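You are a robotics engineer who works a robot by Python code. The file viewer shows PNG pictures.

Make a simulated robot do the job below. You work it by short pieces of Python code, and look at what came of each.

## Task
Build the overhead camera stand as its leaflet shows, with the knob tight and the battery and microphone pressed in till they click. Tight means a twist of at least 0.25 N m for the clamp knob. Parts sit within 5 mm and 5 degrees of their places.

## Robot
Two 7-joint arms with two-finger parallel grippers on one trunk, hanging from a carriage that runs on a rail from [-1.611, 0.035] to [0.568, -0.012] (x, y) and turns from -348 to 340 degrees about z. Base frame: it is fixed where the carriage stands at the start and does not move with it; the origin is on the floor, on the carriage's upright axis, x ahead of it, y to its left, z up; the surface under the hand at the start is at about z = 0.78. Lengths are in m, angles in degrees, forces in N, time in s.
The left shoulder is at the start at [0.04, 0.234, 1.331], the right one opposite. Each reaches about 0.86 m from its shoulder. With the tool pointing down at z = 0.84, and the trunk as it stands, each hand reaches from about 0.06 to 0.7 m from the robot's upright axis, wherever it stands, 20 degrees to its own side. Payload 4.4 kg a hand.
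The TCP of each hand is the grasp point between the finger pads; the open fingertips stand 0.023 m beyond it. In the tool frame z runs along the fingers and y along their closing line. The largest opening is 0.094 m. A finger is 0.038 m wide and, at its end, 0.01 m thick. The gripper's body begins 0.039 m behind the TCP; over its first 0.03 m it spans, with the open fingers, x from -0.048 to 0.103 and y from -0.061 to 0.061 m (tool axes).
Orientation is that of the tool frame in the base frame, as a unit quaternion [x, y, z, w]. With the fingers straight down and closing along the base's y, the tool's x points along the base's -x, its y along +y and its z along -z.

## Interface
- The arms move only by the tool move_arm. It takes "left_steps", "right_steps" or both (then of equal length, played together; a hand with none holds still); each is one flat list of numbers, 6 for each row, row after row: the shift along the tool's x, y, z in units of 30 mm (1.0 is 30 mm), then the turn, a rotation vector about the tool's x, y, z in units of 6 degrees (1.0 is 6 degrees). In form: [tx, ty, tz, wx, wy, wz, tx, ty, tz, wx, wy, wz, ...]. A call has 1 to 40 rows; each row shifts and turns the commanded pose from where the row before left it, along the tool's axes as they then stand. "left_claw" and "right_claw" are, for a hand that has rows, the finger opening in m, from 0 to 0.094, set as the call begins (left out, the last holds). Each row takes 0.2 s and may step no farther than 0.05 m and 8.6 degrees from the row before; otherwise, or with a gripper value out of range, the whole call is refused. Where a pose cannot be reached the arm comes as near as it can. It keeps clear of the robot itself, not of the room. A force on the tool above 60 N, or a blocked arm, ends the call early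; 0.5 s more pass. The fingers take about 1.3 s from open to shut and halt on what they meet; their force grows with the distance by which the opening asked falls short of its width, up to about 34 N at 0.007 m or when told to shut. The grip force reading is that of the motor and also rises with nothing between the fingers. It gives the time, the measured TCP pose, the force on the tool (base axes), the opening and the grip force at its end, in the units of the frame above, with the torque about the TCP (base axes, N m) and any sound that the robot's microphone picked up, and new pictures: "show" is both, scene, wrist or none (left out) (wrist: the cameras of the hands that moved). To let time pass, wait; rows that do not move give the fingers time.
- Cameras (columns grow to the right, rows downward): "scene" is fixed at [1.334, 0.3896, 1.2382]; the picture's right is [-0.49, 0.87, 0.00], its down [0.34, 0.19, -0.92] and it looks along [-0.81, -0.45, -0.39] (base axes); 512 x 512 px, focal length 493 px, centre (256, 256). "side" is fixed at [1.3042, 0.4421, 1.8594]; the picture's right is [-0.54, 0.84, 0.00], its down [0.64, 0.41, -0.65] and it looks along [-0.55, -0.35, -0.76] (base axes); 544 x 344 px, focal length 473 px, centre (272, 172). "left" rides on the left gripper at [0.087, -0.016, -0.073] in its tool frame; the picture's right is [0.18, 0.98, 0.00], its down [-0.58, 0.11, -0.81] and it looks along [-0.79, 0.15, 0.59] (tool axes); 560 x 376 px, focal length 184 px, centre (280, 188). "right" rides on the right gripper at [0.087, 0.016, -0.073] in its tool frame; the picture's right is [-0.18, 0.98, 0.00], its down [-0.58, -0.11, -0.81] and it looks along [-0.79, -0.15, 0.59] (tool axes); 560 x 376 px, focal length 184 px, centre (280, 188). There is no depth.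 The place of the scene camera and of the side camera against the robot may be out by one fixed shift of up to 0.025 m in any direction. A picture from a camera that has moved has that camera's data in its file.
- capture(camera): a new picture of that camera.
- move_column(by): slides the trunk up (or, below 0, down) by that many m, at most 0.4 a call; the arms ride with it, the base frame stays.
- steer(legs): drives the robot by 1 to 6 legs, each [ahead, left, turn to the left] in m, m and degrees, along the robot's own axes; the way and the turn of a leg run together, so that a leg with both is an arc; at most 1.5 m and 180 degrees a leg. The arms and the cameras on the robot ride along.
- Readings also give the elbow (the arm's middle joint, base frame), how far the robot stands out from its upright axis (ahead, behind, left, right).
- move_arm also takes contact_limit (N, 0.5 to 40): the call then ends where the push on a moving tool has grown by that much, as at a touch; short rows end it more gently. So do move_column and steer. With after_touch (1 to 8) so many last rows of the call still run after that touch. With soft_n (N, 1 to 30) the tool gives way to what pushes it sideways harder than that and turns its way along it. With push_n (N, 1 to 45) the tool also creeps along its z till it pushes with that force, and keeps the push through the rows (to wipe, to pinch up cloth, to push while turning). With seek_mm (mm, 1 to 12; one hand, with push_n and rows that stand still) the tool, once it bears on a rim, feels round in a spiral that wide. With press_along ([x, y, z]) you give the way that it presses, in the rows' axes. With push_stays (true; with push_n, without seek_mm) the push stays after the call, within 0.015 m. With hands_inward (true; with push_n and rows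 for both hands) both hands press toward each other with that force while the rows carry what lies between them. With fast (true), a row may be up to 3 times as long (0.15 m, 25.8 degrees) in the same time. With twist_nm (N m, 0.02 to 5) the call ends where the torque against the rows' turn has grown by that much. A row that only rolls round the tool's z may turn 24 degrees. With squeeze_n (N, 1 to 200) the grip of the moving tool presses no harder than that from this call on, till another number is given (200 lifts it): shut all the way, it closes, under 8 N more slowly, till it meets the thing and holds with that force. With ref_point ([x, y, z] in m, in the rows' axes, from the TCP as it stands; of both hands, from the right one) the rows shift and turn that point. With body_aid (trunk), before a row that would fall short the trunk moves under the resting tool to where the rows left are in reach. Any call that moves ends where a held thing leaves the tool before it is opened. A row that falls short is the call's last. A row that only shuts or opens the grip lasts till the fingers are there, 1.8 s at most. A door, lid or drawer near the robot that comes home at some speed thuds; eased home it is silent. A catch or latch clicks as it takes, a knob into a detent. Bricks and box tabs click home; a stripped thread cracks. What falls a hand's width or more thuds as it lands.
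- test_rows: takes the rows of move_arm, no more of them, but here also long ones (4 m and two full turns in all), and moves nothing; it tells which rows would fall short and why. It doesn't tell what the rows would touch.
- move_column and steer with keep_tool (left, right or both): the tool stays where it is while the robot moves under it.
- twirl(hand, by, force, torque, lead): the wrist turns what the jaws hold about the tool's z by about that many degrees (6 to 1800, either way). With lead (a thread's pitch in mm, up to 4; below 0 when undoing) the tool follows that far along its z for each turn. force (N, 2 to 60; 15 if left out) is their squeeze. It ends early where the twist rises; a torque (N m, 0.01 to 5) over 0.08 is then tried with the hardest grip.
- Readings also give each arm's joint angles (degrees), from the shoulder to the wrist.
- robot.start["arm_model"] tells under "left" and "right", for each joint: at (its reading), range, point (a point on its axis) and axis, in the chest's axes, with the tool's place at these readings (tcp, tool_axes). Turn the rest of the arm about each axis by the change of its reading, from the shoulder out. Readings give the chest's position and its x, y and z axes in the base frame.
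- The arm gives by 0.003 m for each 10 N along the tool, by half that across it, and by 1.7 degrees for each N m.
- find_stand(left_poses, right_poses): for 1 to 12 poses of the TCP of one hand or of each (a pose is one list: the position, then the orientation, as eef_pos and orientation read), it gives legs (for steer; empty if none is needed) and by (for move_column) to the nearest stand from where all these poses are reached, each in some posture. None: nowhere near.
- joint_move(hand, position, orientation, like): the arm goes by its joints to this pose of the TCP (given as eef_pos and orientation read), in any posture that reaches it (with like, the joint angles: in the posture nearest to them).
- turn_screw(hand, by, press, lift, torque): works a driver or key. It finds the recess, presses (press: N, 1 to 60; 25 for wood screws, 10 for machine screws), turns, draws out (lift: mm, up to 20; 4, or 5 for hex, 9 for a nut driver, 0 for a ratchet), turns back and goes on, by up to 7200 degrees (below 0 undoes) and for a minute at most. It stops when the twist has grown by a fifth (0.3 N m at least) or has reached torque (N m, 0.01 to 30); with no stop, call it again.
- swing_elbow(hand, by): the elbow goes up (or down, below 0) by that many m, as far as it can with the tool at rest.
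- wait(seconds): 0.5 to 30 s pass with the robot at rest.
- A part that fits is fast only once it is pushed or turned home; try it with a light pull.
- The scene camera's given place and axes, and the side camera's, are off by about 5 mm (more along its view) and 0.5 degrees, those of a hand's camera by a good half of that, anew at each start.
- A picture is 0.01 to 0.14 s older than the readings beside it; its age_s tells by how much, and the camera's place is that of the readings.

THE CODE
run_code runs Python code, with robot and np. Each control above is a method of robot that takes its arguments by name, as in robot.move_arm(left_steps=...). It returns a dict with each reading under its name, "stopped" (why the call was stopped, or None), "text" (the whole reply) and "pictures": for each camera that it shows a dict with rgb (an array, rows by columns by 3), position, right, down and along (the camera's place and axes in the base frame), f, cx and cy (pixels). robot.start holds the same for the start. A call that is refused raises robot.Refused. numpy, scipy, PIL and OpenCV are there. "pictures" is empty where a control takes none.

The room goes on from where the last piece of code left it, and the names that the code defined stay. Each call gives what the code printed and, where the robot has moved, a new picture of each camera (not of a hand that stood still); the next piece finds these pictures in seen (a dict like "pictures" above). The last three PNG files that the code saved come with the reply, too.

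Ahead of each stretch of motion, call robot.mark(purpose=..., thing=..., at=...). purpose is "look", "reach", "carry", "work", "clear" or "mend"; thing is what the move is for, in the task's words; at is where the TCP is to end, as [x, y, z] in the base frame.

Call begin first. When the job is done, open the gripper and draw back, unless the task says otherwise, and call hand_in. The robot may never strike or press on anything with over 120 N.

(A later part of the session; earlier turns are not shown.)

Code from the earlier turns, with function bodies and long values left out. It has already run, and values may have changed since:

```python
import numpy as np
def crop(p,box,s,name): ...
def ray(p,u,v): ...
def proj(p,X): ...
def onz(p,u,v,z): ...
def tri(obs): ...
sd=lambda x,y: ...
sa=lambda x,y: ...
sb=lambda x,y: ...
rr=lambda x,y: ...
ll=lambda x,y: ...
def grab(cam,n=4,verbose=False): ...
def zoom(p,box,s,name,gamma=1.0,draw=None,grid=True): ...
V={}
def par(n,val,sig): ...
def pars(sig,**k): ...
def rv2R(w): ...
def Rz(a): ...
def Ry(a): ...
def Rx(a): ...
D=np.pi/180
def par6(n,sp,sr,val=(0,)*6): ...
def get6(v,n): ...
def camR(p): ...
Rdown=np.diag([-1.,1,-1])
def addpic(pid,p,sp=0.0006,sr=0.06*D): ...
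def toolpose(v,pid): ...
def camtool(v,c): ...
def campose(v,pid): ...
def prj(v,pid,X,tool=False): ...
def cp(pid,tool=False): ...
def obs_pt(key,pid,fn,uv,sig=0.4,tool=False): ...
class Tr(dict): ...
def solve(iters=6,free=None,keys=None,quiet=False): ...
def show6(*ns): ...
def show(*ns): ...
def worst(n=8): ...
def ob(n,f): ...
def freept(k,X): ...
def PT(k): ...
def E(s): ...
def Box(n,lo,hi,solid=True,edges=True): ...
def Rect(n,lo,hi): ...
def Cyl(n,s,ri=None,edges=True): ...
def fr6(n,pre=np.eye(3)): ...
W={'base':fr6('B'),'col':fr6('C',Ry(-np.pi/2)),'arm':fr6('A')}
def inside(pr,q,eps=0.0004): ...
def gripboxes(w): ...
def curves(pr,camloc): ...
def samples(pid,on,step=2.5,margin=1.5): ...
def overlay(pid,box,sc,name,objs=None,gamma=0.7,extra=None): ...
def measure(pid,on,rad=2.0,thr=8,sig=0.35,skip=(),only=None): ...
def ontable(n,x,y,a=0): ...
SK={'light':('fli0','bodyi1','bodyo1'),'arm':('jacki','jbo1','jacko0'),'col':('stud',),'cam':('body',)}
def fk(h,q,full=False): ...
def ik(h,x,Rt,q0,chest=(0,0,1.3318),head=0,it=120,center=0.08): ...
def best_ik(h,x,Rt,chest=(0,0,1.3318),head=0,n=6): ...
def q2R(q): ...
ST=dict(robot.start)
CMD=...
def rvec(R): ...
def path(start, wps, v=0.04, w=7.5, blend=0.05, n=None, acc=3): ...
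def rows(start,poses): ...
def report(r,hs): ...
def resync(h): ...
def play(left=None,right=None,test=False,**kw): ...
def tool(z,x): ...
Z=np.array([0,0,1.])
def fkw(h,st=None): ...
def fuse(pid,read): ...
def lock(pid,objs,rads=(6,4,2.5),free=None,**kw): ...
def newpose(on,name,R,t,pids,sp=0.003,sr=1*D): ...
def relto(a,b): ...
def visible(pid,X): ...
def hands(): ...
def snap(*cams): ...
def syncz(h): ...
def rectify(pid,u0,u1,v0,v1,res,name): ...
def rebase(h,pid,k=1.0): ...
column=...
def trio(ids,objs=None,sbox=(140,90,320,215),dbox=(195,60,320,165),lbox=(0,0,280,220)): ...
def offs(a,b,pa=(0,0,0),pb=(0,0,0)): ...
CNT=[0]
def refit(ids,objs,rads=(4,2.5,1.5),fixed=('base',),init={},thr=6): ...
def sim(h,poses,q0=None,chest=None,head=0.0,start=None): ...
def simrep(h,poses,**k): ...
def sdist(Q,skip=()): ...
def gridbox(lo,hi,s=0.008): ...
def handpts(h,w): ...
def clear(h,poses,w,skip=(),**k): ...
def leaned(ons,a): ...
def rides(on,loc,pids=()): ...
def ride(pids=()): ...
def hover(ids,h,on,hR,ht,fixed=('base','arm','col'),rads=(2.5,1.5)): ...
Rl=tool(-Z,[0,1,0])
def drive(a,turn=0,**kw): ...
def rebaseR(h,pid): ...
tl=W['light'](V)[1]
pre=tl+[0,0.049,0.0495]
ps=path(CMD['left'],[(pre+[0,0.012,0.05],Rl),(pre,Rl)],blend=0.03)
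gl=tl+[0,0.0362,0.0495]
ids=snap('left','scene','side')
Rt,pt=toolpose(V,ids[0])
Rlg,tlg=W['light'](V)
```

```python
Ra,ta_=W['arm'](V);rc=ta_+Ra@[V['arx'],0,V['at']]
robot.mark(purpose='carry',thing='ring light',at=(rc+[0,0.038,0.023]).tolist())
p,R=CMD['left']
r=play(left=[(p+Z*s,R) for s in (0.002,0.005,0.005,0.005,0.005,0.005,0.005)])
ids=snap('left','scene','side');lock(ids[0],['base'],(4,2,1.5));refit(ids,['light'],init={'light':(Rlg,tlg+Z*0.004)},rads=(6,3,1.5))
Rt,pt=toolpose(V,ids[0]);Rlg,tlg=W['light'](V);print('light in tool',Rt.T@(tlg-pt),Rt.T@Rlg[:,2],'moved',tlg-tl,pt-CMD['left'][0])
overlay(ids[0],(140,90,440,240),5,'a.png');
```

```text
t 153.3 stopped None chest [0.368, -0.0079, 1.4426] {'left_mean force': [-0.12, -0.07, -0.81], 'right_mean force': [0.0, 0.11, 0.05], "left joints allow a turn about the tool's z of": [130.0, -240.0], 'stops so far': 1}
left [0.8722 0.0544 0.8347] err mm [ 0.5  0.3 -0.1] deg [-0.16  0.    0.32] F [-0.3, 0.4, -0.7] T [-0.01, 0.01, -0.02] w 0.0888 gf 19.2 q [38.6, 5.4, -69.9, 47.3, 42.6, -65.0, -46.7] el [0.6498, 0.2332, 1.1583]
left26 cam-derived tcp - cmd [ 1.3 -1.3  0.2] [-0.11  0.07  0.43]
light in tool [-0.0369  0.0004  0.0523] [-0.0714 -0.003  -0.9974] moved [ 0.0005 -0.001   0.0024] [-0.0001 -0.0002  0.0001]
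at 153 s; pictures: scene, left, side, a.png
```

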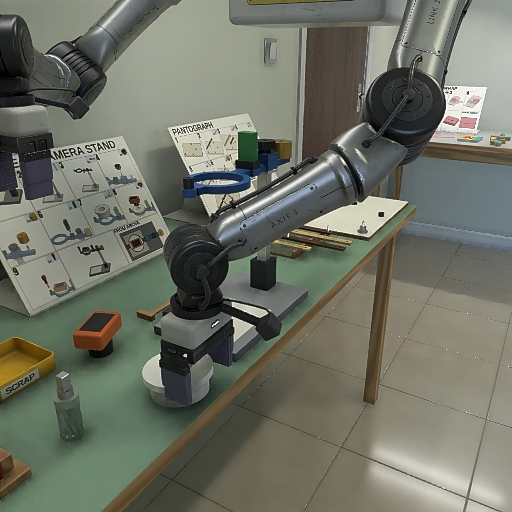

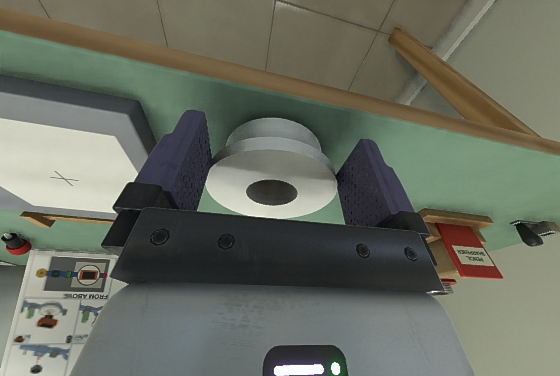

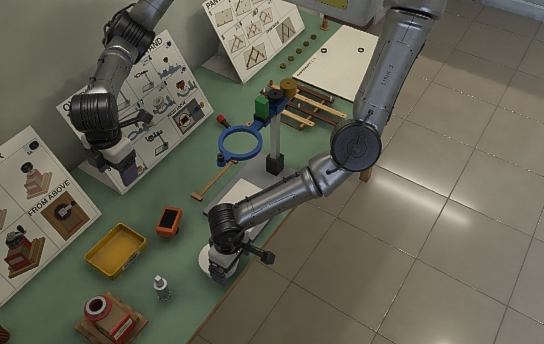

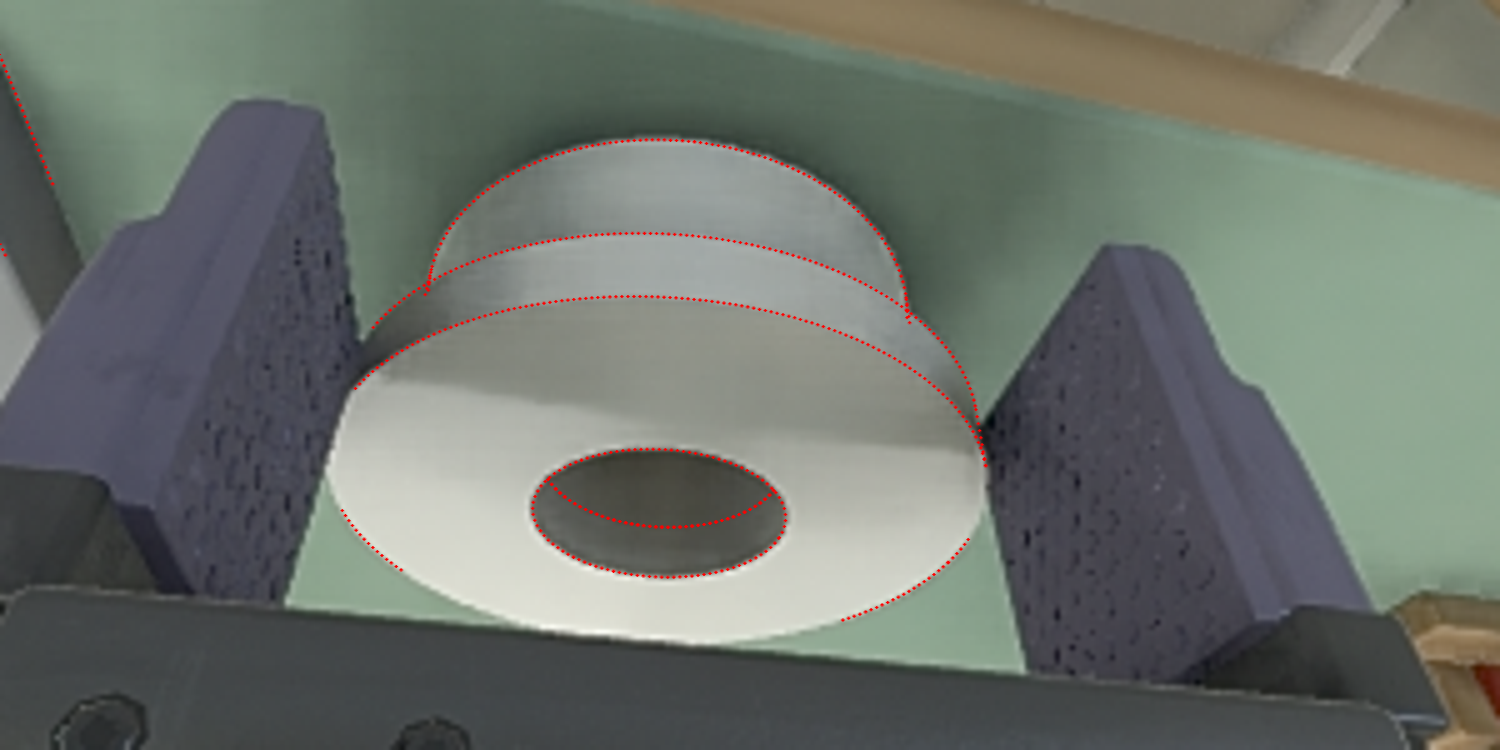

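```python
BETA=18*D
RL=tool([0,-np.sin(BETA),-np.cos(BETA)],[0,1,0]);RR=tool([0,np.sin(BETA),-np.cos(BETA)],[0,-1,0])
CORN=np.array([-0.018,0,0.023])
def pair(c,d,R=np.eye(3),zc=0.0322):
    return (c+R@(np.array([0,d,zc])-RL@CORN),R@RL),(c+R@(np.array([0,-d,zc])-RR@CORN),R@RR)
c0=tl+[0.0007,-0.003,0];newpose('light','L9_',np.eye(3),c0,[])
(gl_,gr_)=pair(c0,0.024);(pl_,pr_)=pair(c0,0.034);print(gl_[0],gr_[0])
pr=path(CMD['right'],[(np.array([0.885,-0.12,0.93]),Rz(25*D)@Rdown),(pr_[0]+[0,-0.012,0.03],RR),pr_],blend=0.04,w=8)
o=clear('right',pr,0.094);print(np.array([[a[3][1],a[0][5],a[0][6]] for a in o]).T.round(2));qr=o[-1][0]
p,R=CMD['left'];pl=path((p-Z*0.005,R),[(p+[0,0.012,-0.005],R),pl_],v=0.01,w=4)
o=clear('left',pl,0.094);ql=o[-1][0]
for dz in (0.06,0.12,0.18):
    ch=np.array(ST['chest position'])+Z*dz
    cs=[a[0] for a in path((c0+Z*dz,np.eye(3)),[(np.array([0.865,-0.02,1.08]),np.eye(3)),(rc+Z*0.03,np.eye(3)),(rc-Z*0.027,np.eye(3))],blend=0.02)]
    print('dz',dz)
    o=clear('right',[pair(c,0.024)[1] for c in cs],0.087,skip=('light',),chest=ch,q0=qr);print(np.array([[a[3][1],a[0][5],a[0][6]] for a in o]).T.round(2))
    o=clear('left',[pair(c,0.024)[0] for c in cs],0.087,skip=('light',),chest=ch,q0=ql);print(np.array([[a[0][5],a[0][6]] for a in o]).T.round(0))
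play(left=[pl_]*len(pr)+[gl_],right=pr+[gr_],test=True);
```

```text
[0.8724 0.0632 0.8288] [ 0.8724 -0.0333  0.8288]
right end q [ 36.   6. -65.  45.  57. -53. -60.] el [ 0.6415 -0.2551  1.1486] min el y -0.377 min el z 1.149 min margin 12 max err 0.0
    {'fingers': (7, 'light.fl', 16), 'body': (46, 'cam.body', 16), 'camera': (16, 'cam.body', 16), 'wrist': (65, 'arm.jb', 12), 'forearm': (55, 'arm.jb', 16), 'elbow': (110, 'wall', 0)}
[[  -0.38   -0.37   -0.36   -0.35   -0.34   -0.33   -0.32   -0.32   -0.32   -0.32   -0.31   -0.31   -0.3    -0.3    -0.28   -0.26   -0.26]
 [-102.53 -100.49  -97.01  -92.71  -88.23  -83.88  -80.09  -76.66  -73.29  -70.03  -66.92  -64.02  -61.4   -59.12  -56.76  -54.36  -53.42]
 [  36.78   34.67   31.06   26.59   21.94   16.63   10.23    3.12   -4.31  -12.11  -20.32  -28.99  -38.18  -47.92  -55.26  -58.76  -60.01]]
left end q [ 34.  12. -62.  50.  57. -55. -63.] el [0.631  0.2741 1.1439] min el y 0.232 min el z 1.144 min margin 28 max err 0.0
    {'fingers': (1, 'light.fl', 0), 'body': (51, 'light.fl', 1), 'camera': (95, 'light.fl', 0), 'wrist': (84, 'arm.jb', 0), 'forearm': (84, 'arm.jb', 0), 'elbow': (171, 'arm.ring', 0)}
dz 0.06
right end q [ 27.  35. -68. 119.  44. -78. -19.] el [ 0.5651 -0.4346  1.2206] min el y -0.437 min el z 1.209 min margin 19 max err 0.0
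    {'fingers': (3, 'arm.ring', 14), 'body': (42, 'bat.t', 14), 'camera': (82, 'cam.body', 0), 'wrist': (55, 'arm.jb', 0), 'forearm': (52, 'arm.jb', 0), 'elbow': (50, 'wall', 12)}
[[ -0.25  -0.27  -0.3   -0.32  -0.34  -0.36  -0.37  -0.38  -0.4   -0.41  -0.43  -0.44  -0.44  -0.44  -0.43]
 [-54.21 -57.1  -61.52 -66.43 -71.06 -75.47 -79.71 -82.43 -83.08 -83.7  -84.35 -84.56 -81.37 -78.88 -78.04]
 [-58.19 -54.33 -49.42 -44.91 -41.27 -38.15 -35.36 -31.85 -27.26 -22.92 -18.83 -15.62 -17.04 -18.48 -18.96]]
left end q [ 27.  27. -68. 116.  40. -82. -17.] el [0.5742 0.3707 1.198 ] min el y 0.271 min el z 1.198 min margin 22 max err 0.0
    {'fingers': (3, 'arm.ring', 14), 'body': (39, 'bat.t', 14), 'camera': (100, 'arm.ring', 14), 'wrist': (107, 'bat.t', 14), 'forearm': (127, 'arm.ring', 0), 'elbow': (232, 'arm.ring', 0)}
[[-56. -59. -63. -68. -73. -77. -82. -85. -86. -87. -88. -89. -86. -83. -82.]
 [-61. -57. -52. -47. -43. -39. -35. -31. -26. -22. -17. -14. -15. -17. -17.]]
dz 0.12
right end q [ 24.  34. -70. 111.  41. -71. -23.] el [ 0.5497 -0.425   1.2664] min el y -0.432 min el z 1.266 min margin 26 max err 0.0
    {'fingers': (3, 'arm.ring', 13), 'body': (42, 'bat.t', 13), 'camera': (100, 'arm.ring', 13), 'wrist': (66, 'arm.jack', 0), 'forearm': (73, 'arm.jack', 0), 'elbow': (55, 'wall', 10)}
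[[ -0.25  -0.27  -0.3   -0.32  -0.34  -0.36  -0.38  -0.39  -0.41  -0.42  -0.43  -0.43  -0.43  -0.43]
 [-54.16 -56.93 -61.15 -65.83 -70.22 -74.33 -76.09 -76.58 -77.02 -77.46 -77.23 -73.91 -71.48 -70.67]
 [-58.26 -54.57 -49.86 -45.55 -42.08 -39.08 -35.09 -30.74 -26.71 -22.94 -20.25 -21.69 -23.01 -23.45]]
left end q [ 23.  26. -69. 107.  37. -74. -22.] el [0.5558 0.3637 1.2455] min el y 0.271 min el z 1.245 min margin 30 max err 0.0
    {'fingers': (3, 'arm.ring', 13), 'body': (39, 'bat.t', 13), 'camera': (100, 'arm.ring', 13), 'wrist': (107, 'bat.t', 13), 'forearm': (136, 'bat.t', 13), 'elbow': (259, 'bat.t', 0)}
[[-56. -58. -63. -67. -72. -76. -78. -79. -80. -81. -81. -78. -75. -74.]
 [-61. -57. -52. -47. -43. -39. -35. -30. -26. -22. -19. -20. -21. -22.]]
dz 0.18
right end q [ 21.  31. -71. 100.  39. -63. -28.] el [ 0.5383 -0.409   1.3121] min el y -0.421 min el z 1.312 min margin 29 max err 0.0
    {'fingers': (3, 'arm.ring', 11), 'body': (42, 'bat.t', 11), 'camera': (100, 'arm.ring', 11), 'wrist': (98, 'arm.jack', 0), 'forearm': (115, 'arm.jack', 0), 'elbow': (66, 'wall', 8)}
[[ -0.25  -0.28  -0.3   -0.33  -0.36  -0.38  -0.39  -0.41  -0.42  -0.42  -0.41  -0.41]
 [-54.21 -57.08 -61.41 -66.16 -69.13 -69.61 -69.97 -70.28 -70.06 -66.65 -64.04 -63.16]
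 [-58.21 -54.45 -49.76 -45.54 -41.38 -36.5  -32.06 -28.   -24.87 -26.19 -27.65 -28.15]]
left end q [ 20.  24. -70.  97.  35. -66. -27.] el [0.5421 0.3497 1.2939] min el y 0.271 min el z 1.294 min margin 34 max err 0.0
    {'fingers': (3, 'arm.ring', 11), 'body': (39, 'bat.t', 11), 'camera': (100, 'arm.ring', 11), 'wrist': (107, 'bat.t', 11), 'forearm': (139, 'bat.t', 11), 'elbow': (291, 'bat.t', 0)}
[[-56. -59. -63. -68. -71. -72. -73. -73. -74. -70. -67. -66.]
 [-61. -57. -51. -46. -41. -36. -31. -27. -24. -25. -26. -27.]]
18 rows: every row is in reach
at 153 s; pictures: scene, side
```

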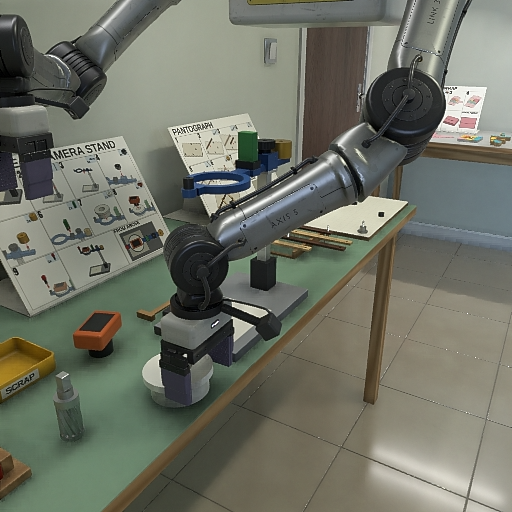

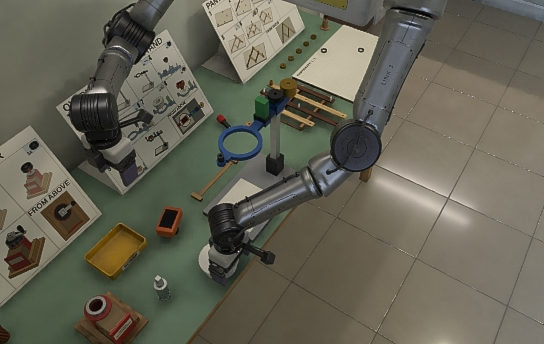

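```python
robot.mark(purpose='mend',thing='ring light',at=gl_[0].tolist())
p,R=CMD['left']
r=play(left=[(p-Z*0.003,R),(p-Z*0.005,R)])
r=play(left=[CMD['left']],left_claw=0.094)
if r['left_grip_width']>0.093:
    robot.mark(purpose='reach',thing='ring light',at=gr_[0].tolist())
    pl=path(CMD['left'],[(p+[0,0.012,-0.005],R),pl_],v=0.01,w=4,n=12)
    r=play(left=pl,right=pr,right_claw=0.094)
    ids=snap('right','left','scene','side')
    for pid in ids[:2]: lock(pid,['base'],(6,3,1.5))
    refit(ids,['light'],rads=(7,4,2,1.5))
    Rlg,tlg=W['light'](V);print(tlg,tlg-tl,Rlg[:,2])
    for h,pid in zip(('right','left'),ids):
        Rt,pt=toolpose(V,pid);print(h,'corner - light',pt+Rt@CORN-tlg,pt-CMD[h][0],rvec(Rt@CMD[h][1].T)/D)
    overlay(ids[0],(0,0,560,240),2.8,'a.png');overlay(ids[1],(0,0,560,240),2.8,'b.png');overlay(ids[2],(95,280,255,430),8,'c.png')
```

```text
t 154.1 stopped None chest [0.368, -0.0078, 1.4427] {"left joints allow a turn about the tool's z of": [130.0, -240.0], 'stops so far': 1}
left [0.8727 0.0538 0.8301] err mm [ 1.  -0.3  0.3] deg [-0.32  0.    0.32] F [-0.7, 0.1, 1.9] T [-0.02, 0.02, -0.01] w 0.0886 gf 18.2 q [38.6, 4.6, -69.8, 45.5, 42.7, -64.0, -47.5] el [0.6492, 0.2294, 1.1565]
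t 154.6 stopped None chest [0.3681, -0.0079, 1.4426] {'left_mean force': [-0.2, -0.43, 0.57], 'right_mean force': [0.29, 0.26, -0.05], "left joints allow a turn about the tool's z of": [130.0, -240.0], 'stops so far': 1}
left [0.8727 0.0539 0.83  ] err mm [ 1.  -0.2  0.2] deg [-0.32  0.    0.32] F [0.3, -0.6, -0.2] T [0.02, 0.01, -0.03] w 0.0941 gf 0.1 q [38.6, 4.7, -69.8, 45.5, 42.7, -64.0, -47.6] el [0.6482, 0.2317, 1.1548]
t 158.4 stopped None chest [0.3681, -0.0078, 1.4426] {"left joints allow a turn about the tool's z of": [110.0, -260.0], "right joints allow a turn about the tool's z of": [250.0, -110.0], 'stops so far': 1}
left [0.8731 0.073  0.8294] err mm [ 0.7 -0.2  0.6] deg [ 0.09 -0.13  0.19] F [-0.7, -0.3, 0.8] T [0.01, 0.04, -0.02] w 0.0941 gf 0.1 q [34.5, 11.0, -61.4, 49.6, 56.8, -55.4, -62.9] el [0.6296, 0.2721, 1.1432]
right [ 0.8728 -0.0434  0.8271] err mm [ 0.4 -0.1 -1.7] deg [-0.1  -0.01  0.08] F [-0.3, 0.0, -0.1] T [0.01, -0.01, -0.03] w 0.0937 gf 0.1 q [35.7, 6.5, -63.8, 45.7, 56.2, -53.9, -60.3] el [0.6394, -0.2537, 1.1459]
right27 cam-derived tcp - cmd [-0.9 -1.3 -0.9] [ 0.05  0.07 -0.01]
left27 cam-derived tcp - cmd [ 0.7 -1.1 -0.3] [-0.   -0.05  0.29]
[0.8731 0.0137 0.7804] [ 0.0014 -0.0042  0.0001] [-0.0013  0.0001  1.    ]
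right corner - light [-0.0018 -0.0343  0.0304] [-0.0011 -0.0015 -0.0017] [-0.0072  0.0222  0.0657]
left corner - light [-0.0005  0.0349  0.0328] [ 0.     -0.0003  0.0008] [ 0.1215 -0.0744  0.3691]
at 158 s; pictures: scene, right, left, side, a.png, b.png, c.png
```

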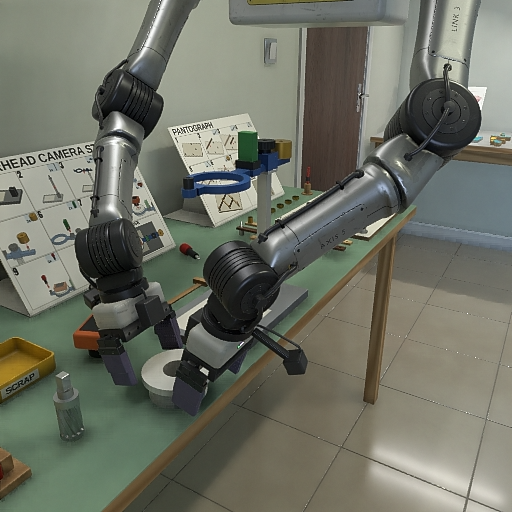

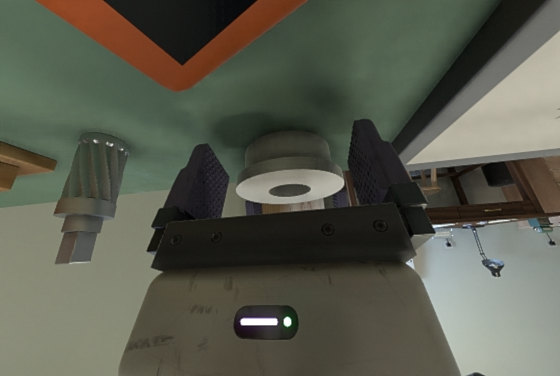

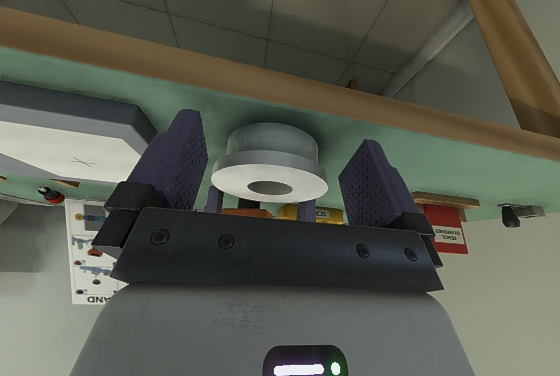

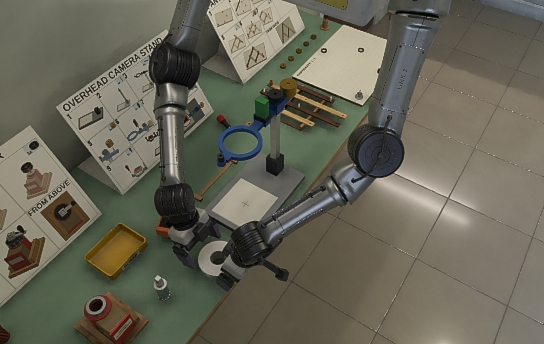

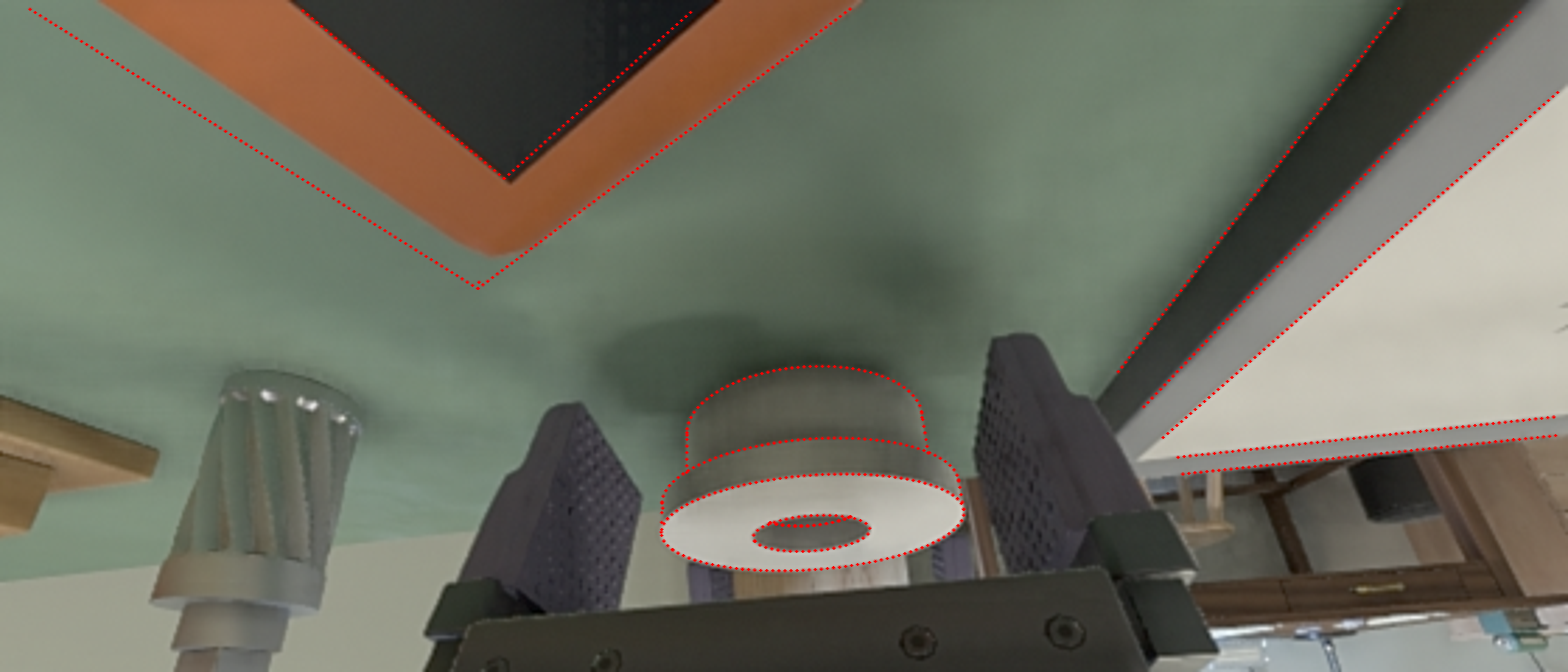

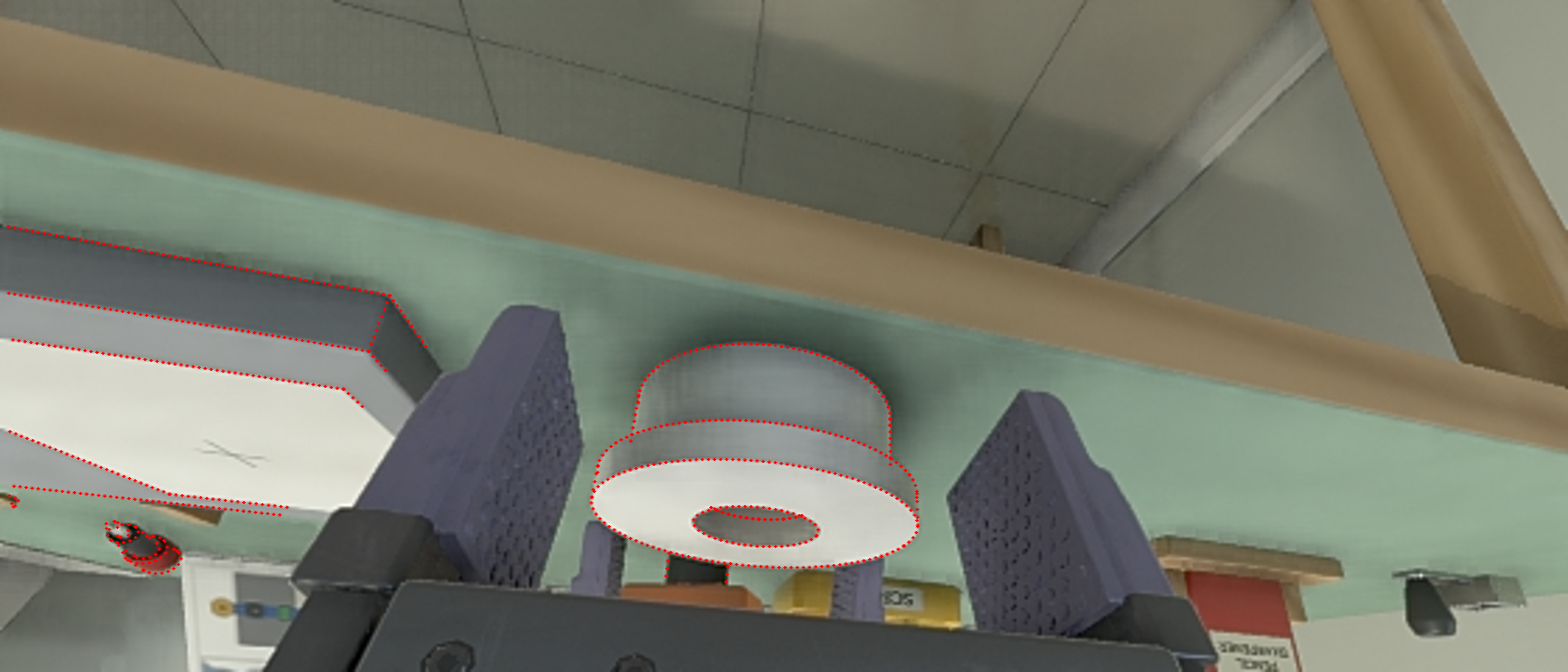

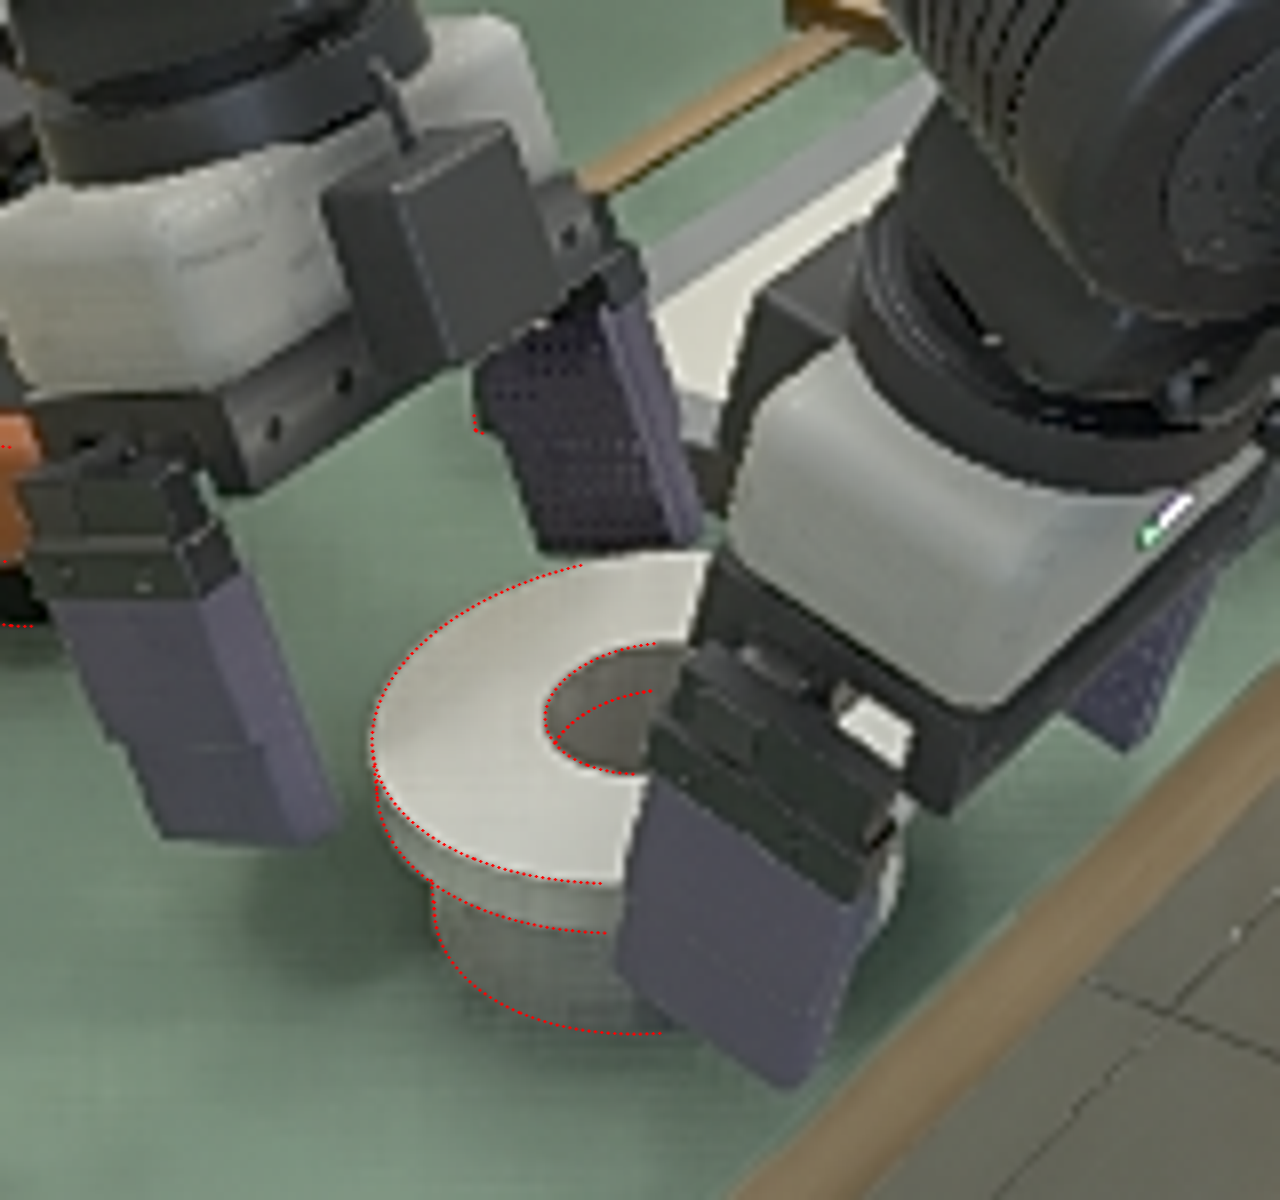

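```python
rebaseR('right',ids[0]);rebaseR('left',ids[1]);c0=tlg.copy()
gl_,gr_=pair(c0,0.0245,zc=0.0315)
r=play(left=path(CMD['left'],[gl_],n=3),right=path(CMD['right'],[gr_],n=3))
r=play(left=[CMD['left']]*3,right=[CMD['right']]*3,left_claw=0.079,right_claw=0.079)
if not r['stopped'] and min(r['left_gripper_force'],r['right_gripper_force'])>10:
    robot.mark(purpose='carry',thing='ring light',at=pair(rc-Z*0.0275,0.0245)[0][0].tolist())
    def both(ds,**kw): return play(left=[(CMD['left'][0]+d,CMD['left'][1]) for d in ds],right=[(CMD['right'][0]+d,CMD['right'][1]) for d in ds],**kw)
    r=both([Z*s for s in (0.003,0.008,0.01,0.01,0.01)]);dz=0.01
else: dz=0
def seelight(guess,fixed=('base',)):
    global ids
    ids=snap('right','left','scene','side');CNT[0]+=1;newpose('light',f'O{CNT[0]}_',W['light'](V)[0],guess,ids)
    for pid in ids[:2]: lock(pid,list(fixed),(4,2.5,1.5))
    refit(ids,['light'],fixed=fixed,rads=(5,3,2,1.5))
    Rlg,tlg=W['light'](V);print(tlg,'tilt',Rlg[:2,2]/D)
    for h,pid in zip(('right','left'),ids):
        Rt,pt=toolpose(V,pid);print(h,'corner in light',Rlg.T@(pt+Rt@CORN-tlg),pt-CMD[h][0])
seelight(c0+Z*dz)
overlay(ids[0],(140,90,440,240),4,'a.png');overlay(ids[1],(140,90,440,240),4,'b.png');overlay(ids[2],(95,280,255,430),7,'c.png');
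```

```text
t 159.5 stopped None chest [0.3681, -0.0079, 1.4426] {"left joints allow a turn about the tool's z of": [110.0, -260.0], "right joints allow a turn about the tool's z of": [250.0, -110.0], 'stops so far': 1}
left [0.8737 0.0632 0.8273] err mm [ 0.6  0.7 -0.9] deg [ 0.02  0.04 -0.25] F [-0.9, 0.4, 0.2] T [0.03, 0.01, 0.04] w 0.0941 gf 0.0 q [34.9, 9.4, -61.6, 47.6, 56.7, -55.1, -63.6] el [0.6337, 0.2593, 1.1417]
right [ 0.8752 -0.0347  0.8284] err mm [2.1 0.3 0.2] deg [-0.01  0.05  0.17] F [0.7, -0.4, -0.7] T [0.0, -0.02, 0.03] w 0.0937 gf 0.1 q [36.2, 5.2, -63.8, 44.5, 55.9, -53.9, -60.1] el [0.6427, -0.2477, 1.1491]
t 161.1 stopped None chest [0.3681, -0.0078, 1.4426] {'left_mean force': [0.64, 2.65, 1.06], 'right_mean force': [-1.17, -2.33, 0.87], "left joints allow a turn about the tool's z of": [110.0, -260.0], "right joints allow a turn about the tool's z of": [250.0, -110.0], 'stops so far': 1}
left [0.8745 0.065  0.8276] err mm [ 1.4  2.5 -0.6] deg [-0.39  0.16 -0.03] F [0.7, 4.3, -0.3] T [0.08, 0.02, 0.12] w 0.0851 gf 31.1 q [34.7, 9.7, -61.3, 48.0, 57.0, -55.1, -63.7] el [0.6324, 0.263, 1.1443]
right [ 0.8751 -0.0364  0.8287] err mm [ 2.  -1.4  0.5] deg [-0.43  0.13  0.19] F [-1.7, -3.9, 2.4] T [0.01, -0.06, 0.05] w 0.0825 gf 19.3 q [36.2, 5.3, -63.9, 44.5, 55.8, -54.1, -60.1] el [0.644, -0.2453, 1.1474]
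t 162.5 stopped None chest [0.368, -0.0079, 1.4424] {'left_mean force': [1.67, 3.99, -0.15], 'right_mean force': [-1.47, -4.12, -0.4], "left joints allow a turn about the tool's z of": [110.0, -260.0], "right joints allow a turn about the tool's z of": [250.0, -120.0], 'stops so far': 1}
left [0.8739 0.0649 0.8369] err mm [ 0.8  2.4 -1.3] deg [ 0.19  0.08 -0.01] F [1.1, 3.7, -0.8] T [0.07, 0.0, 0.1] w 0.084 gf 19.9 q [35.5, 11.4, -63.8, 51.5, 57.4, -55.9, -60.3] el [0.631, 0.2748, 1.1476]
right [ 0.8734 -0.0376  0.8367] err mm [ 0.3 -2.6 -1.5] deg [-0.51  0.21  0.2 ] F [-1.9, -4.0, -0.6] T [-0.11, -0.01, 0.08] w 0.0827 gf 18.9 q [36.2, 6.7, -64.1, 47.8, 55.2, -55.6, -58.1] el [0.6441, -0.2553, 1.145]
right28 cam-derived tcp - cmd [ 1.6 -2.4  1.3] [-0.49  0.07  0.19]
left28 cam-derived tcp - cmd [ 0.3  0.7 -0.8] [0.25 0.06 0.12]
[0.8732 0.0144 0.7891] tilt [ 0.1113 -0.8509]
right corner in light [-0.0001 -0.0283  0.0318] [ 0.0002 -0.0035 -0.0013]
left corner in light [-0.0006  0.0267  0.0314] [-0.0005  0.0023 -0.0008]
at 163 s; pictures: scene, right, left, side, a.png, b.png, c.png
```

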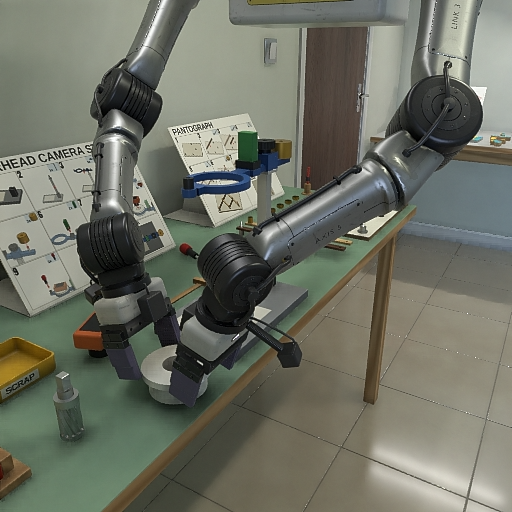

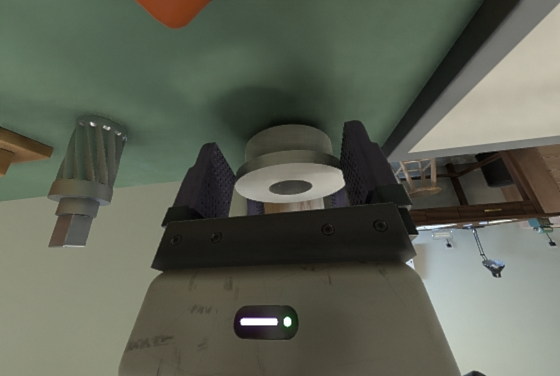

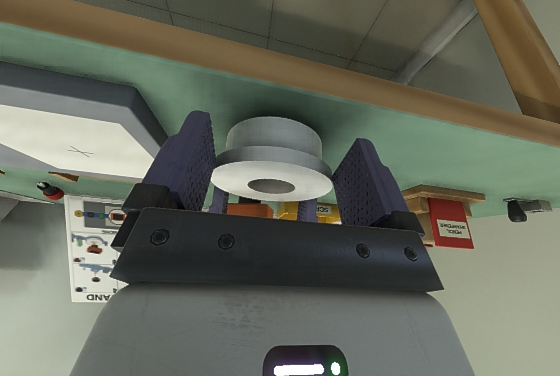

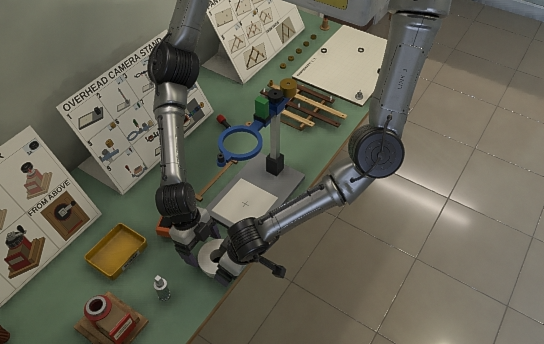

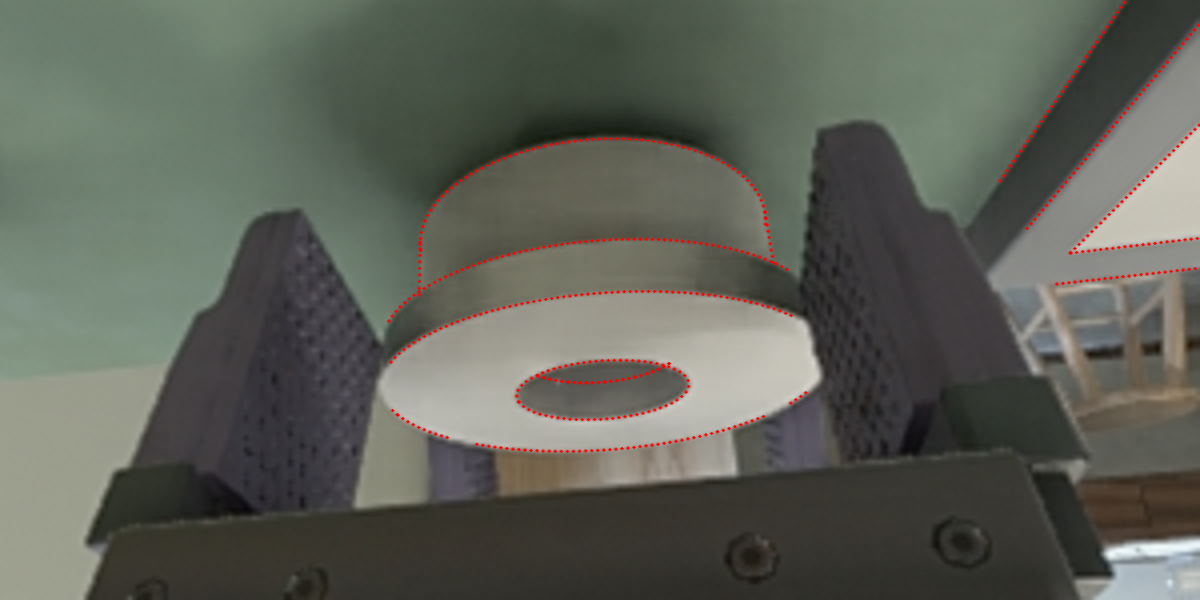

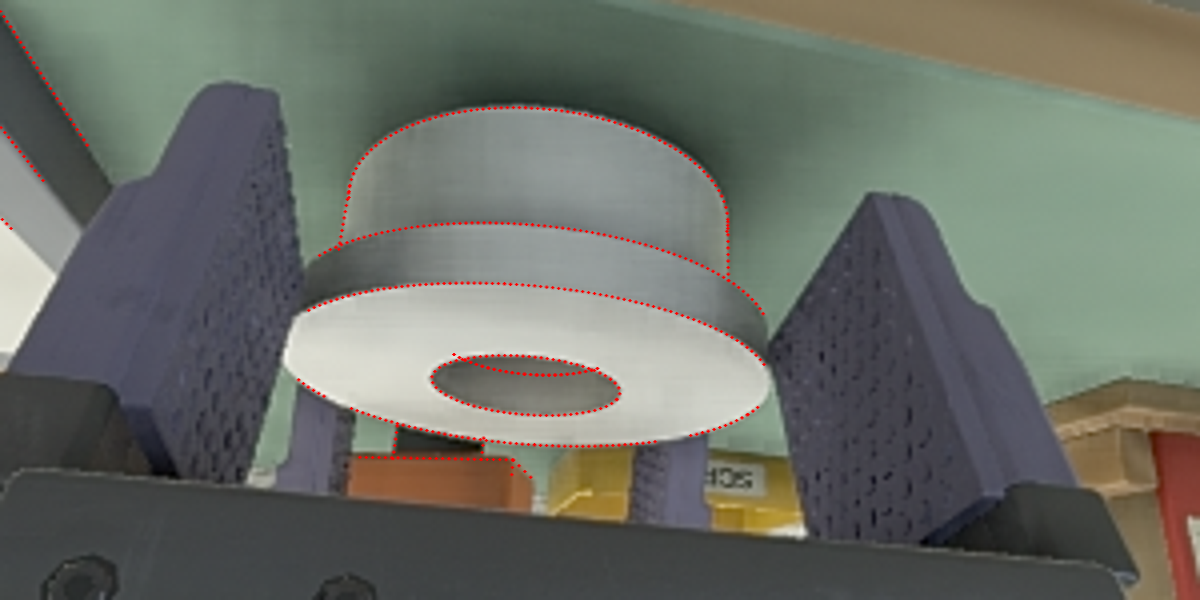

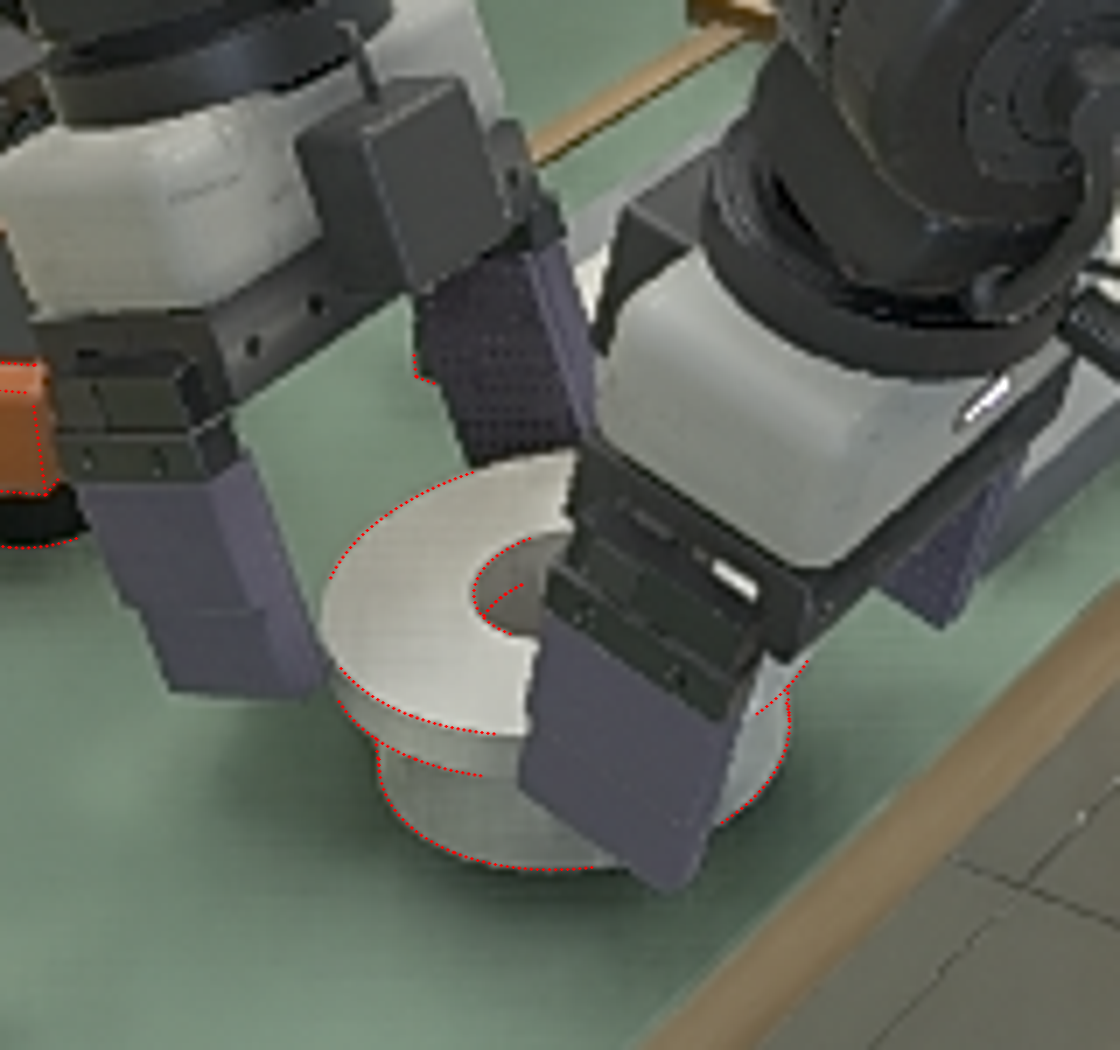

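```python
r=both([Z*0.0]) if False else None
tl_now=W['light'](V)[1].copy();Ra,ta_=W['arm'](V);rc=ta_+Ra@[V['arx'],0,V['at']];print(rc)
back=tl_now[0]-rc[0];goal=np.array([tl_now[0],rc[1]-0.0216*back,rc[2]+0.03]);up=0.06
cs=[a[0]-tl_now for a in path((tl_now,np.eye(3)),[(tl_now+[0,-0.008,0.09],np.eye(3)),(goal-Z*up,np.eye(3))],v=0.025)]
inw=[np.array([0,0.0015,0])*min(1,(i+1)/2) for i in range(len(cs))]
pl=[(CMD['left'][0]+c-i,CMD['left'][1]) for c,i in zip(cs,inw)];pr=[(CMD['right'][0]+c+i,CMD['right'][1]) for c,i in zip(cs,inw)]
clear('left',pl,0.084,skip=('light',));clear('right',pr,0.084,skip=('light',))
t=play(left=pl,right=pr,test=True)
if 'every row' in t['text']:
    r=play(left=pl,right=pr)
    if not r['stopped'] and min(r['left_gripper_force'],r['right_gripper_force'])>10:
        r=column(up)
        seelight(goal)
```

```text
[ 0.6875 -0.0332  1.0493]
left end q [ 45.  19. -61.  90.  57. -83. -33.] el [0.6766 0.3195 1.1966] min el y 0.277 min el z 1.147 min margin 32 max err 0.0
    {'fingers': (52, 'arm.jb', 12), 'body': (69, 'arm.jb', 8), 'camera': (140, 'base.plate', 0), 'wrist': (112, 'arm.jb', 4), 'forearm': (125, 'arm.ring', 0), 'elbow': (211, 'arm.ring', 0)}
right end q [ 43.  26. -59.  94.  60. -83. -37.] el [ 0.6594 -0.3817  1.2005] min el y -0.382 min el z 1.148 min margin 30 max err 0.0
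    {'fingers': (48, 'arm.jb', 8), 'body': (54, 'arm.jb', 7), 'camera': (29, 'cam.body', 0), 'wrist': (57, 'arm.jb', 2), 'forearm': (50, 'arm.jb', 0), 'elbow': (105, 'wall', 12)}
13 rows: every row is in reach
t 165.8 stopped None chest [0.368, -0.0079, 1.4426] {"left joints allow a turn about the tool's z of": [150.0, -230.0], "right joints allow a turn about the tool's z of": [250.0, -140.0], 'stops so far': 1}
left [0.8742 0.0158 1.068 ] err mm [ 1.1  6.4 -0.4] deg [0.59 0.05 0.32] F [0.1, 9.1, -0.6] T [0.16, -0.08, 0.19] w 0.0837 gf 18.7 q [44.9, 18.4, -60.7, 89.7, 56.8, -83.8, -33.2] el [0.6752, 0.3224, 1.196]
right [ 0.8732 -0.0891  1.0669] err mm [ 0.1 -4.  -1.5] deg [-0.42 -0.1  -0.43] F [0.3, -9.8, -0.1] T [-0.15, 0.04, -0.15] w 0.0815 gf 10.6 q [43.9, 27.0, -59.4, 94.2, 60.3, -82.5, -35.6] el [0.6609, -0.3868, 1.2056]
t 167.1 stopped None chest [0.3693, -0.0078, 1.5021] {'stops so far': 1}
left [0.8734 0.0128 1.1275] err mm [ 0.3  3.4 -0.4] deg [ 0.59 -0.08  0.51] F [1.1, 10.8, -0.5] T [0.24, -0.02, 0.15] w 0.0837 gf 18.7 q [45.1, 18.5, -61.1, 89.7, 56.9, -83.6, -33.0] el [0.6771, 0.3219, 1.2548]
right [ 0.8741 -0.0895  1.1261] err mm [ 1.  -4.4 -1.8] deg [-0.59 -0.08 -0.51] F [-0.9, -11.5, -0.2] T [-0.2, 0.03, -0.1] w 0.0815 gf 9.9 q [44.4, 27.2, -60.3, 94.2, 60.7, -82.0, -35.3] el [0.6649, -0.3887, 1.2701]
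right29 cam-derived tcp - cmd [ 0.2 -4.6 -0.4] [-0.56 -0.15 -0.57]
left29 cam-derived tcp - cmd [ 1.4  5.2 -0.2] [0.56 0.06 0.44]
[ 0.8742 -0.0361  1.0783] tilt [ 0.0469 -0.0917]
right corner in light [-0.0008 -0.0292  0.0317] [ 0.0001 -0.0044 -0.0014]
left corner in light [-0.0007  0.027   0.0315] [ 0.0001  0.0056 -0.0016]
at 167 s; pictures: scene, right, left, side
```

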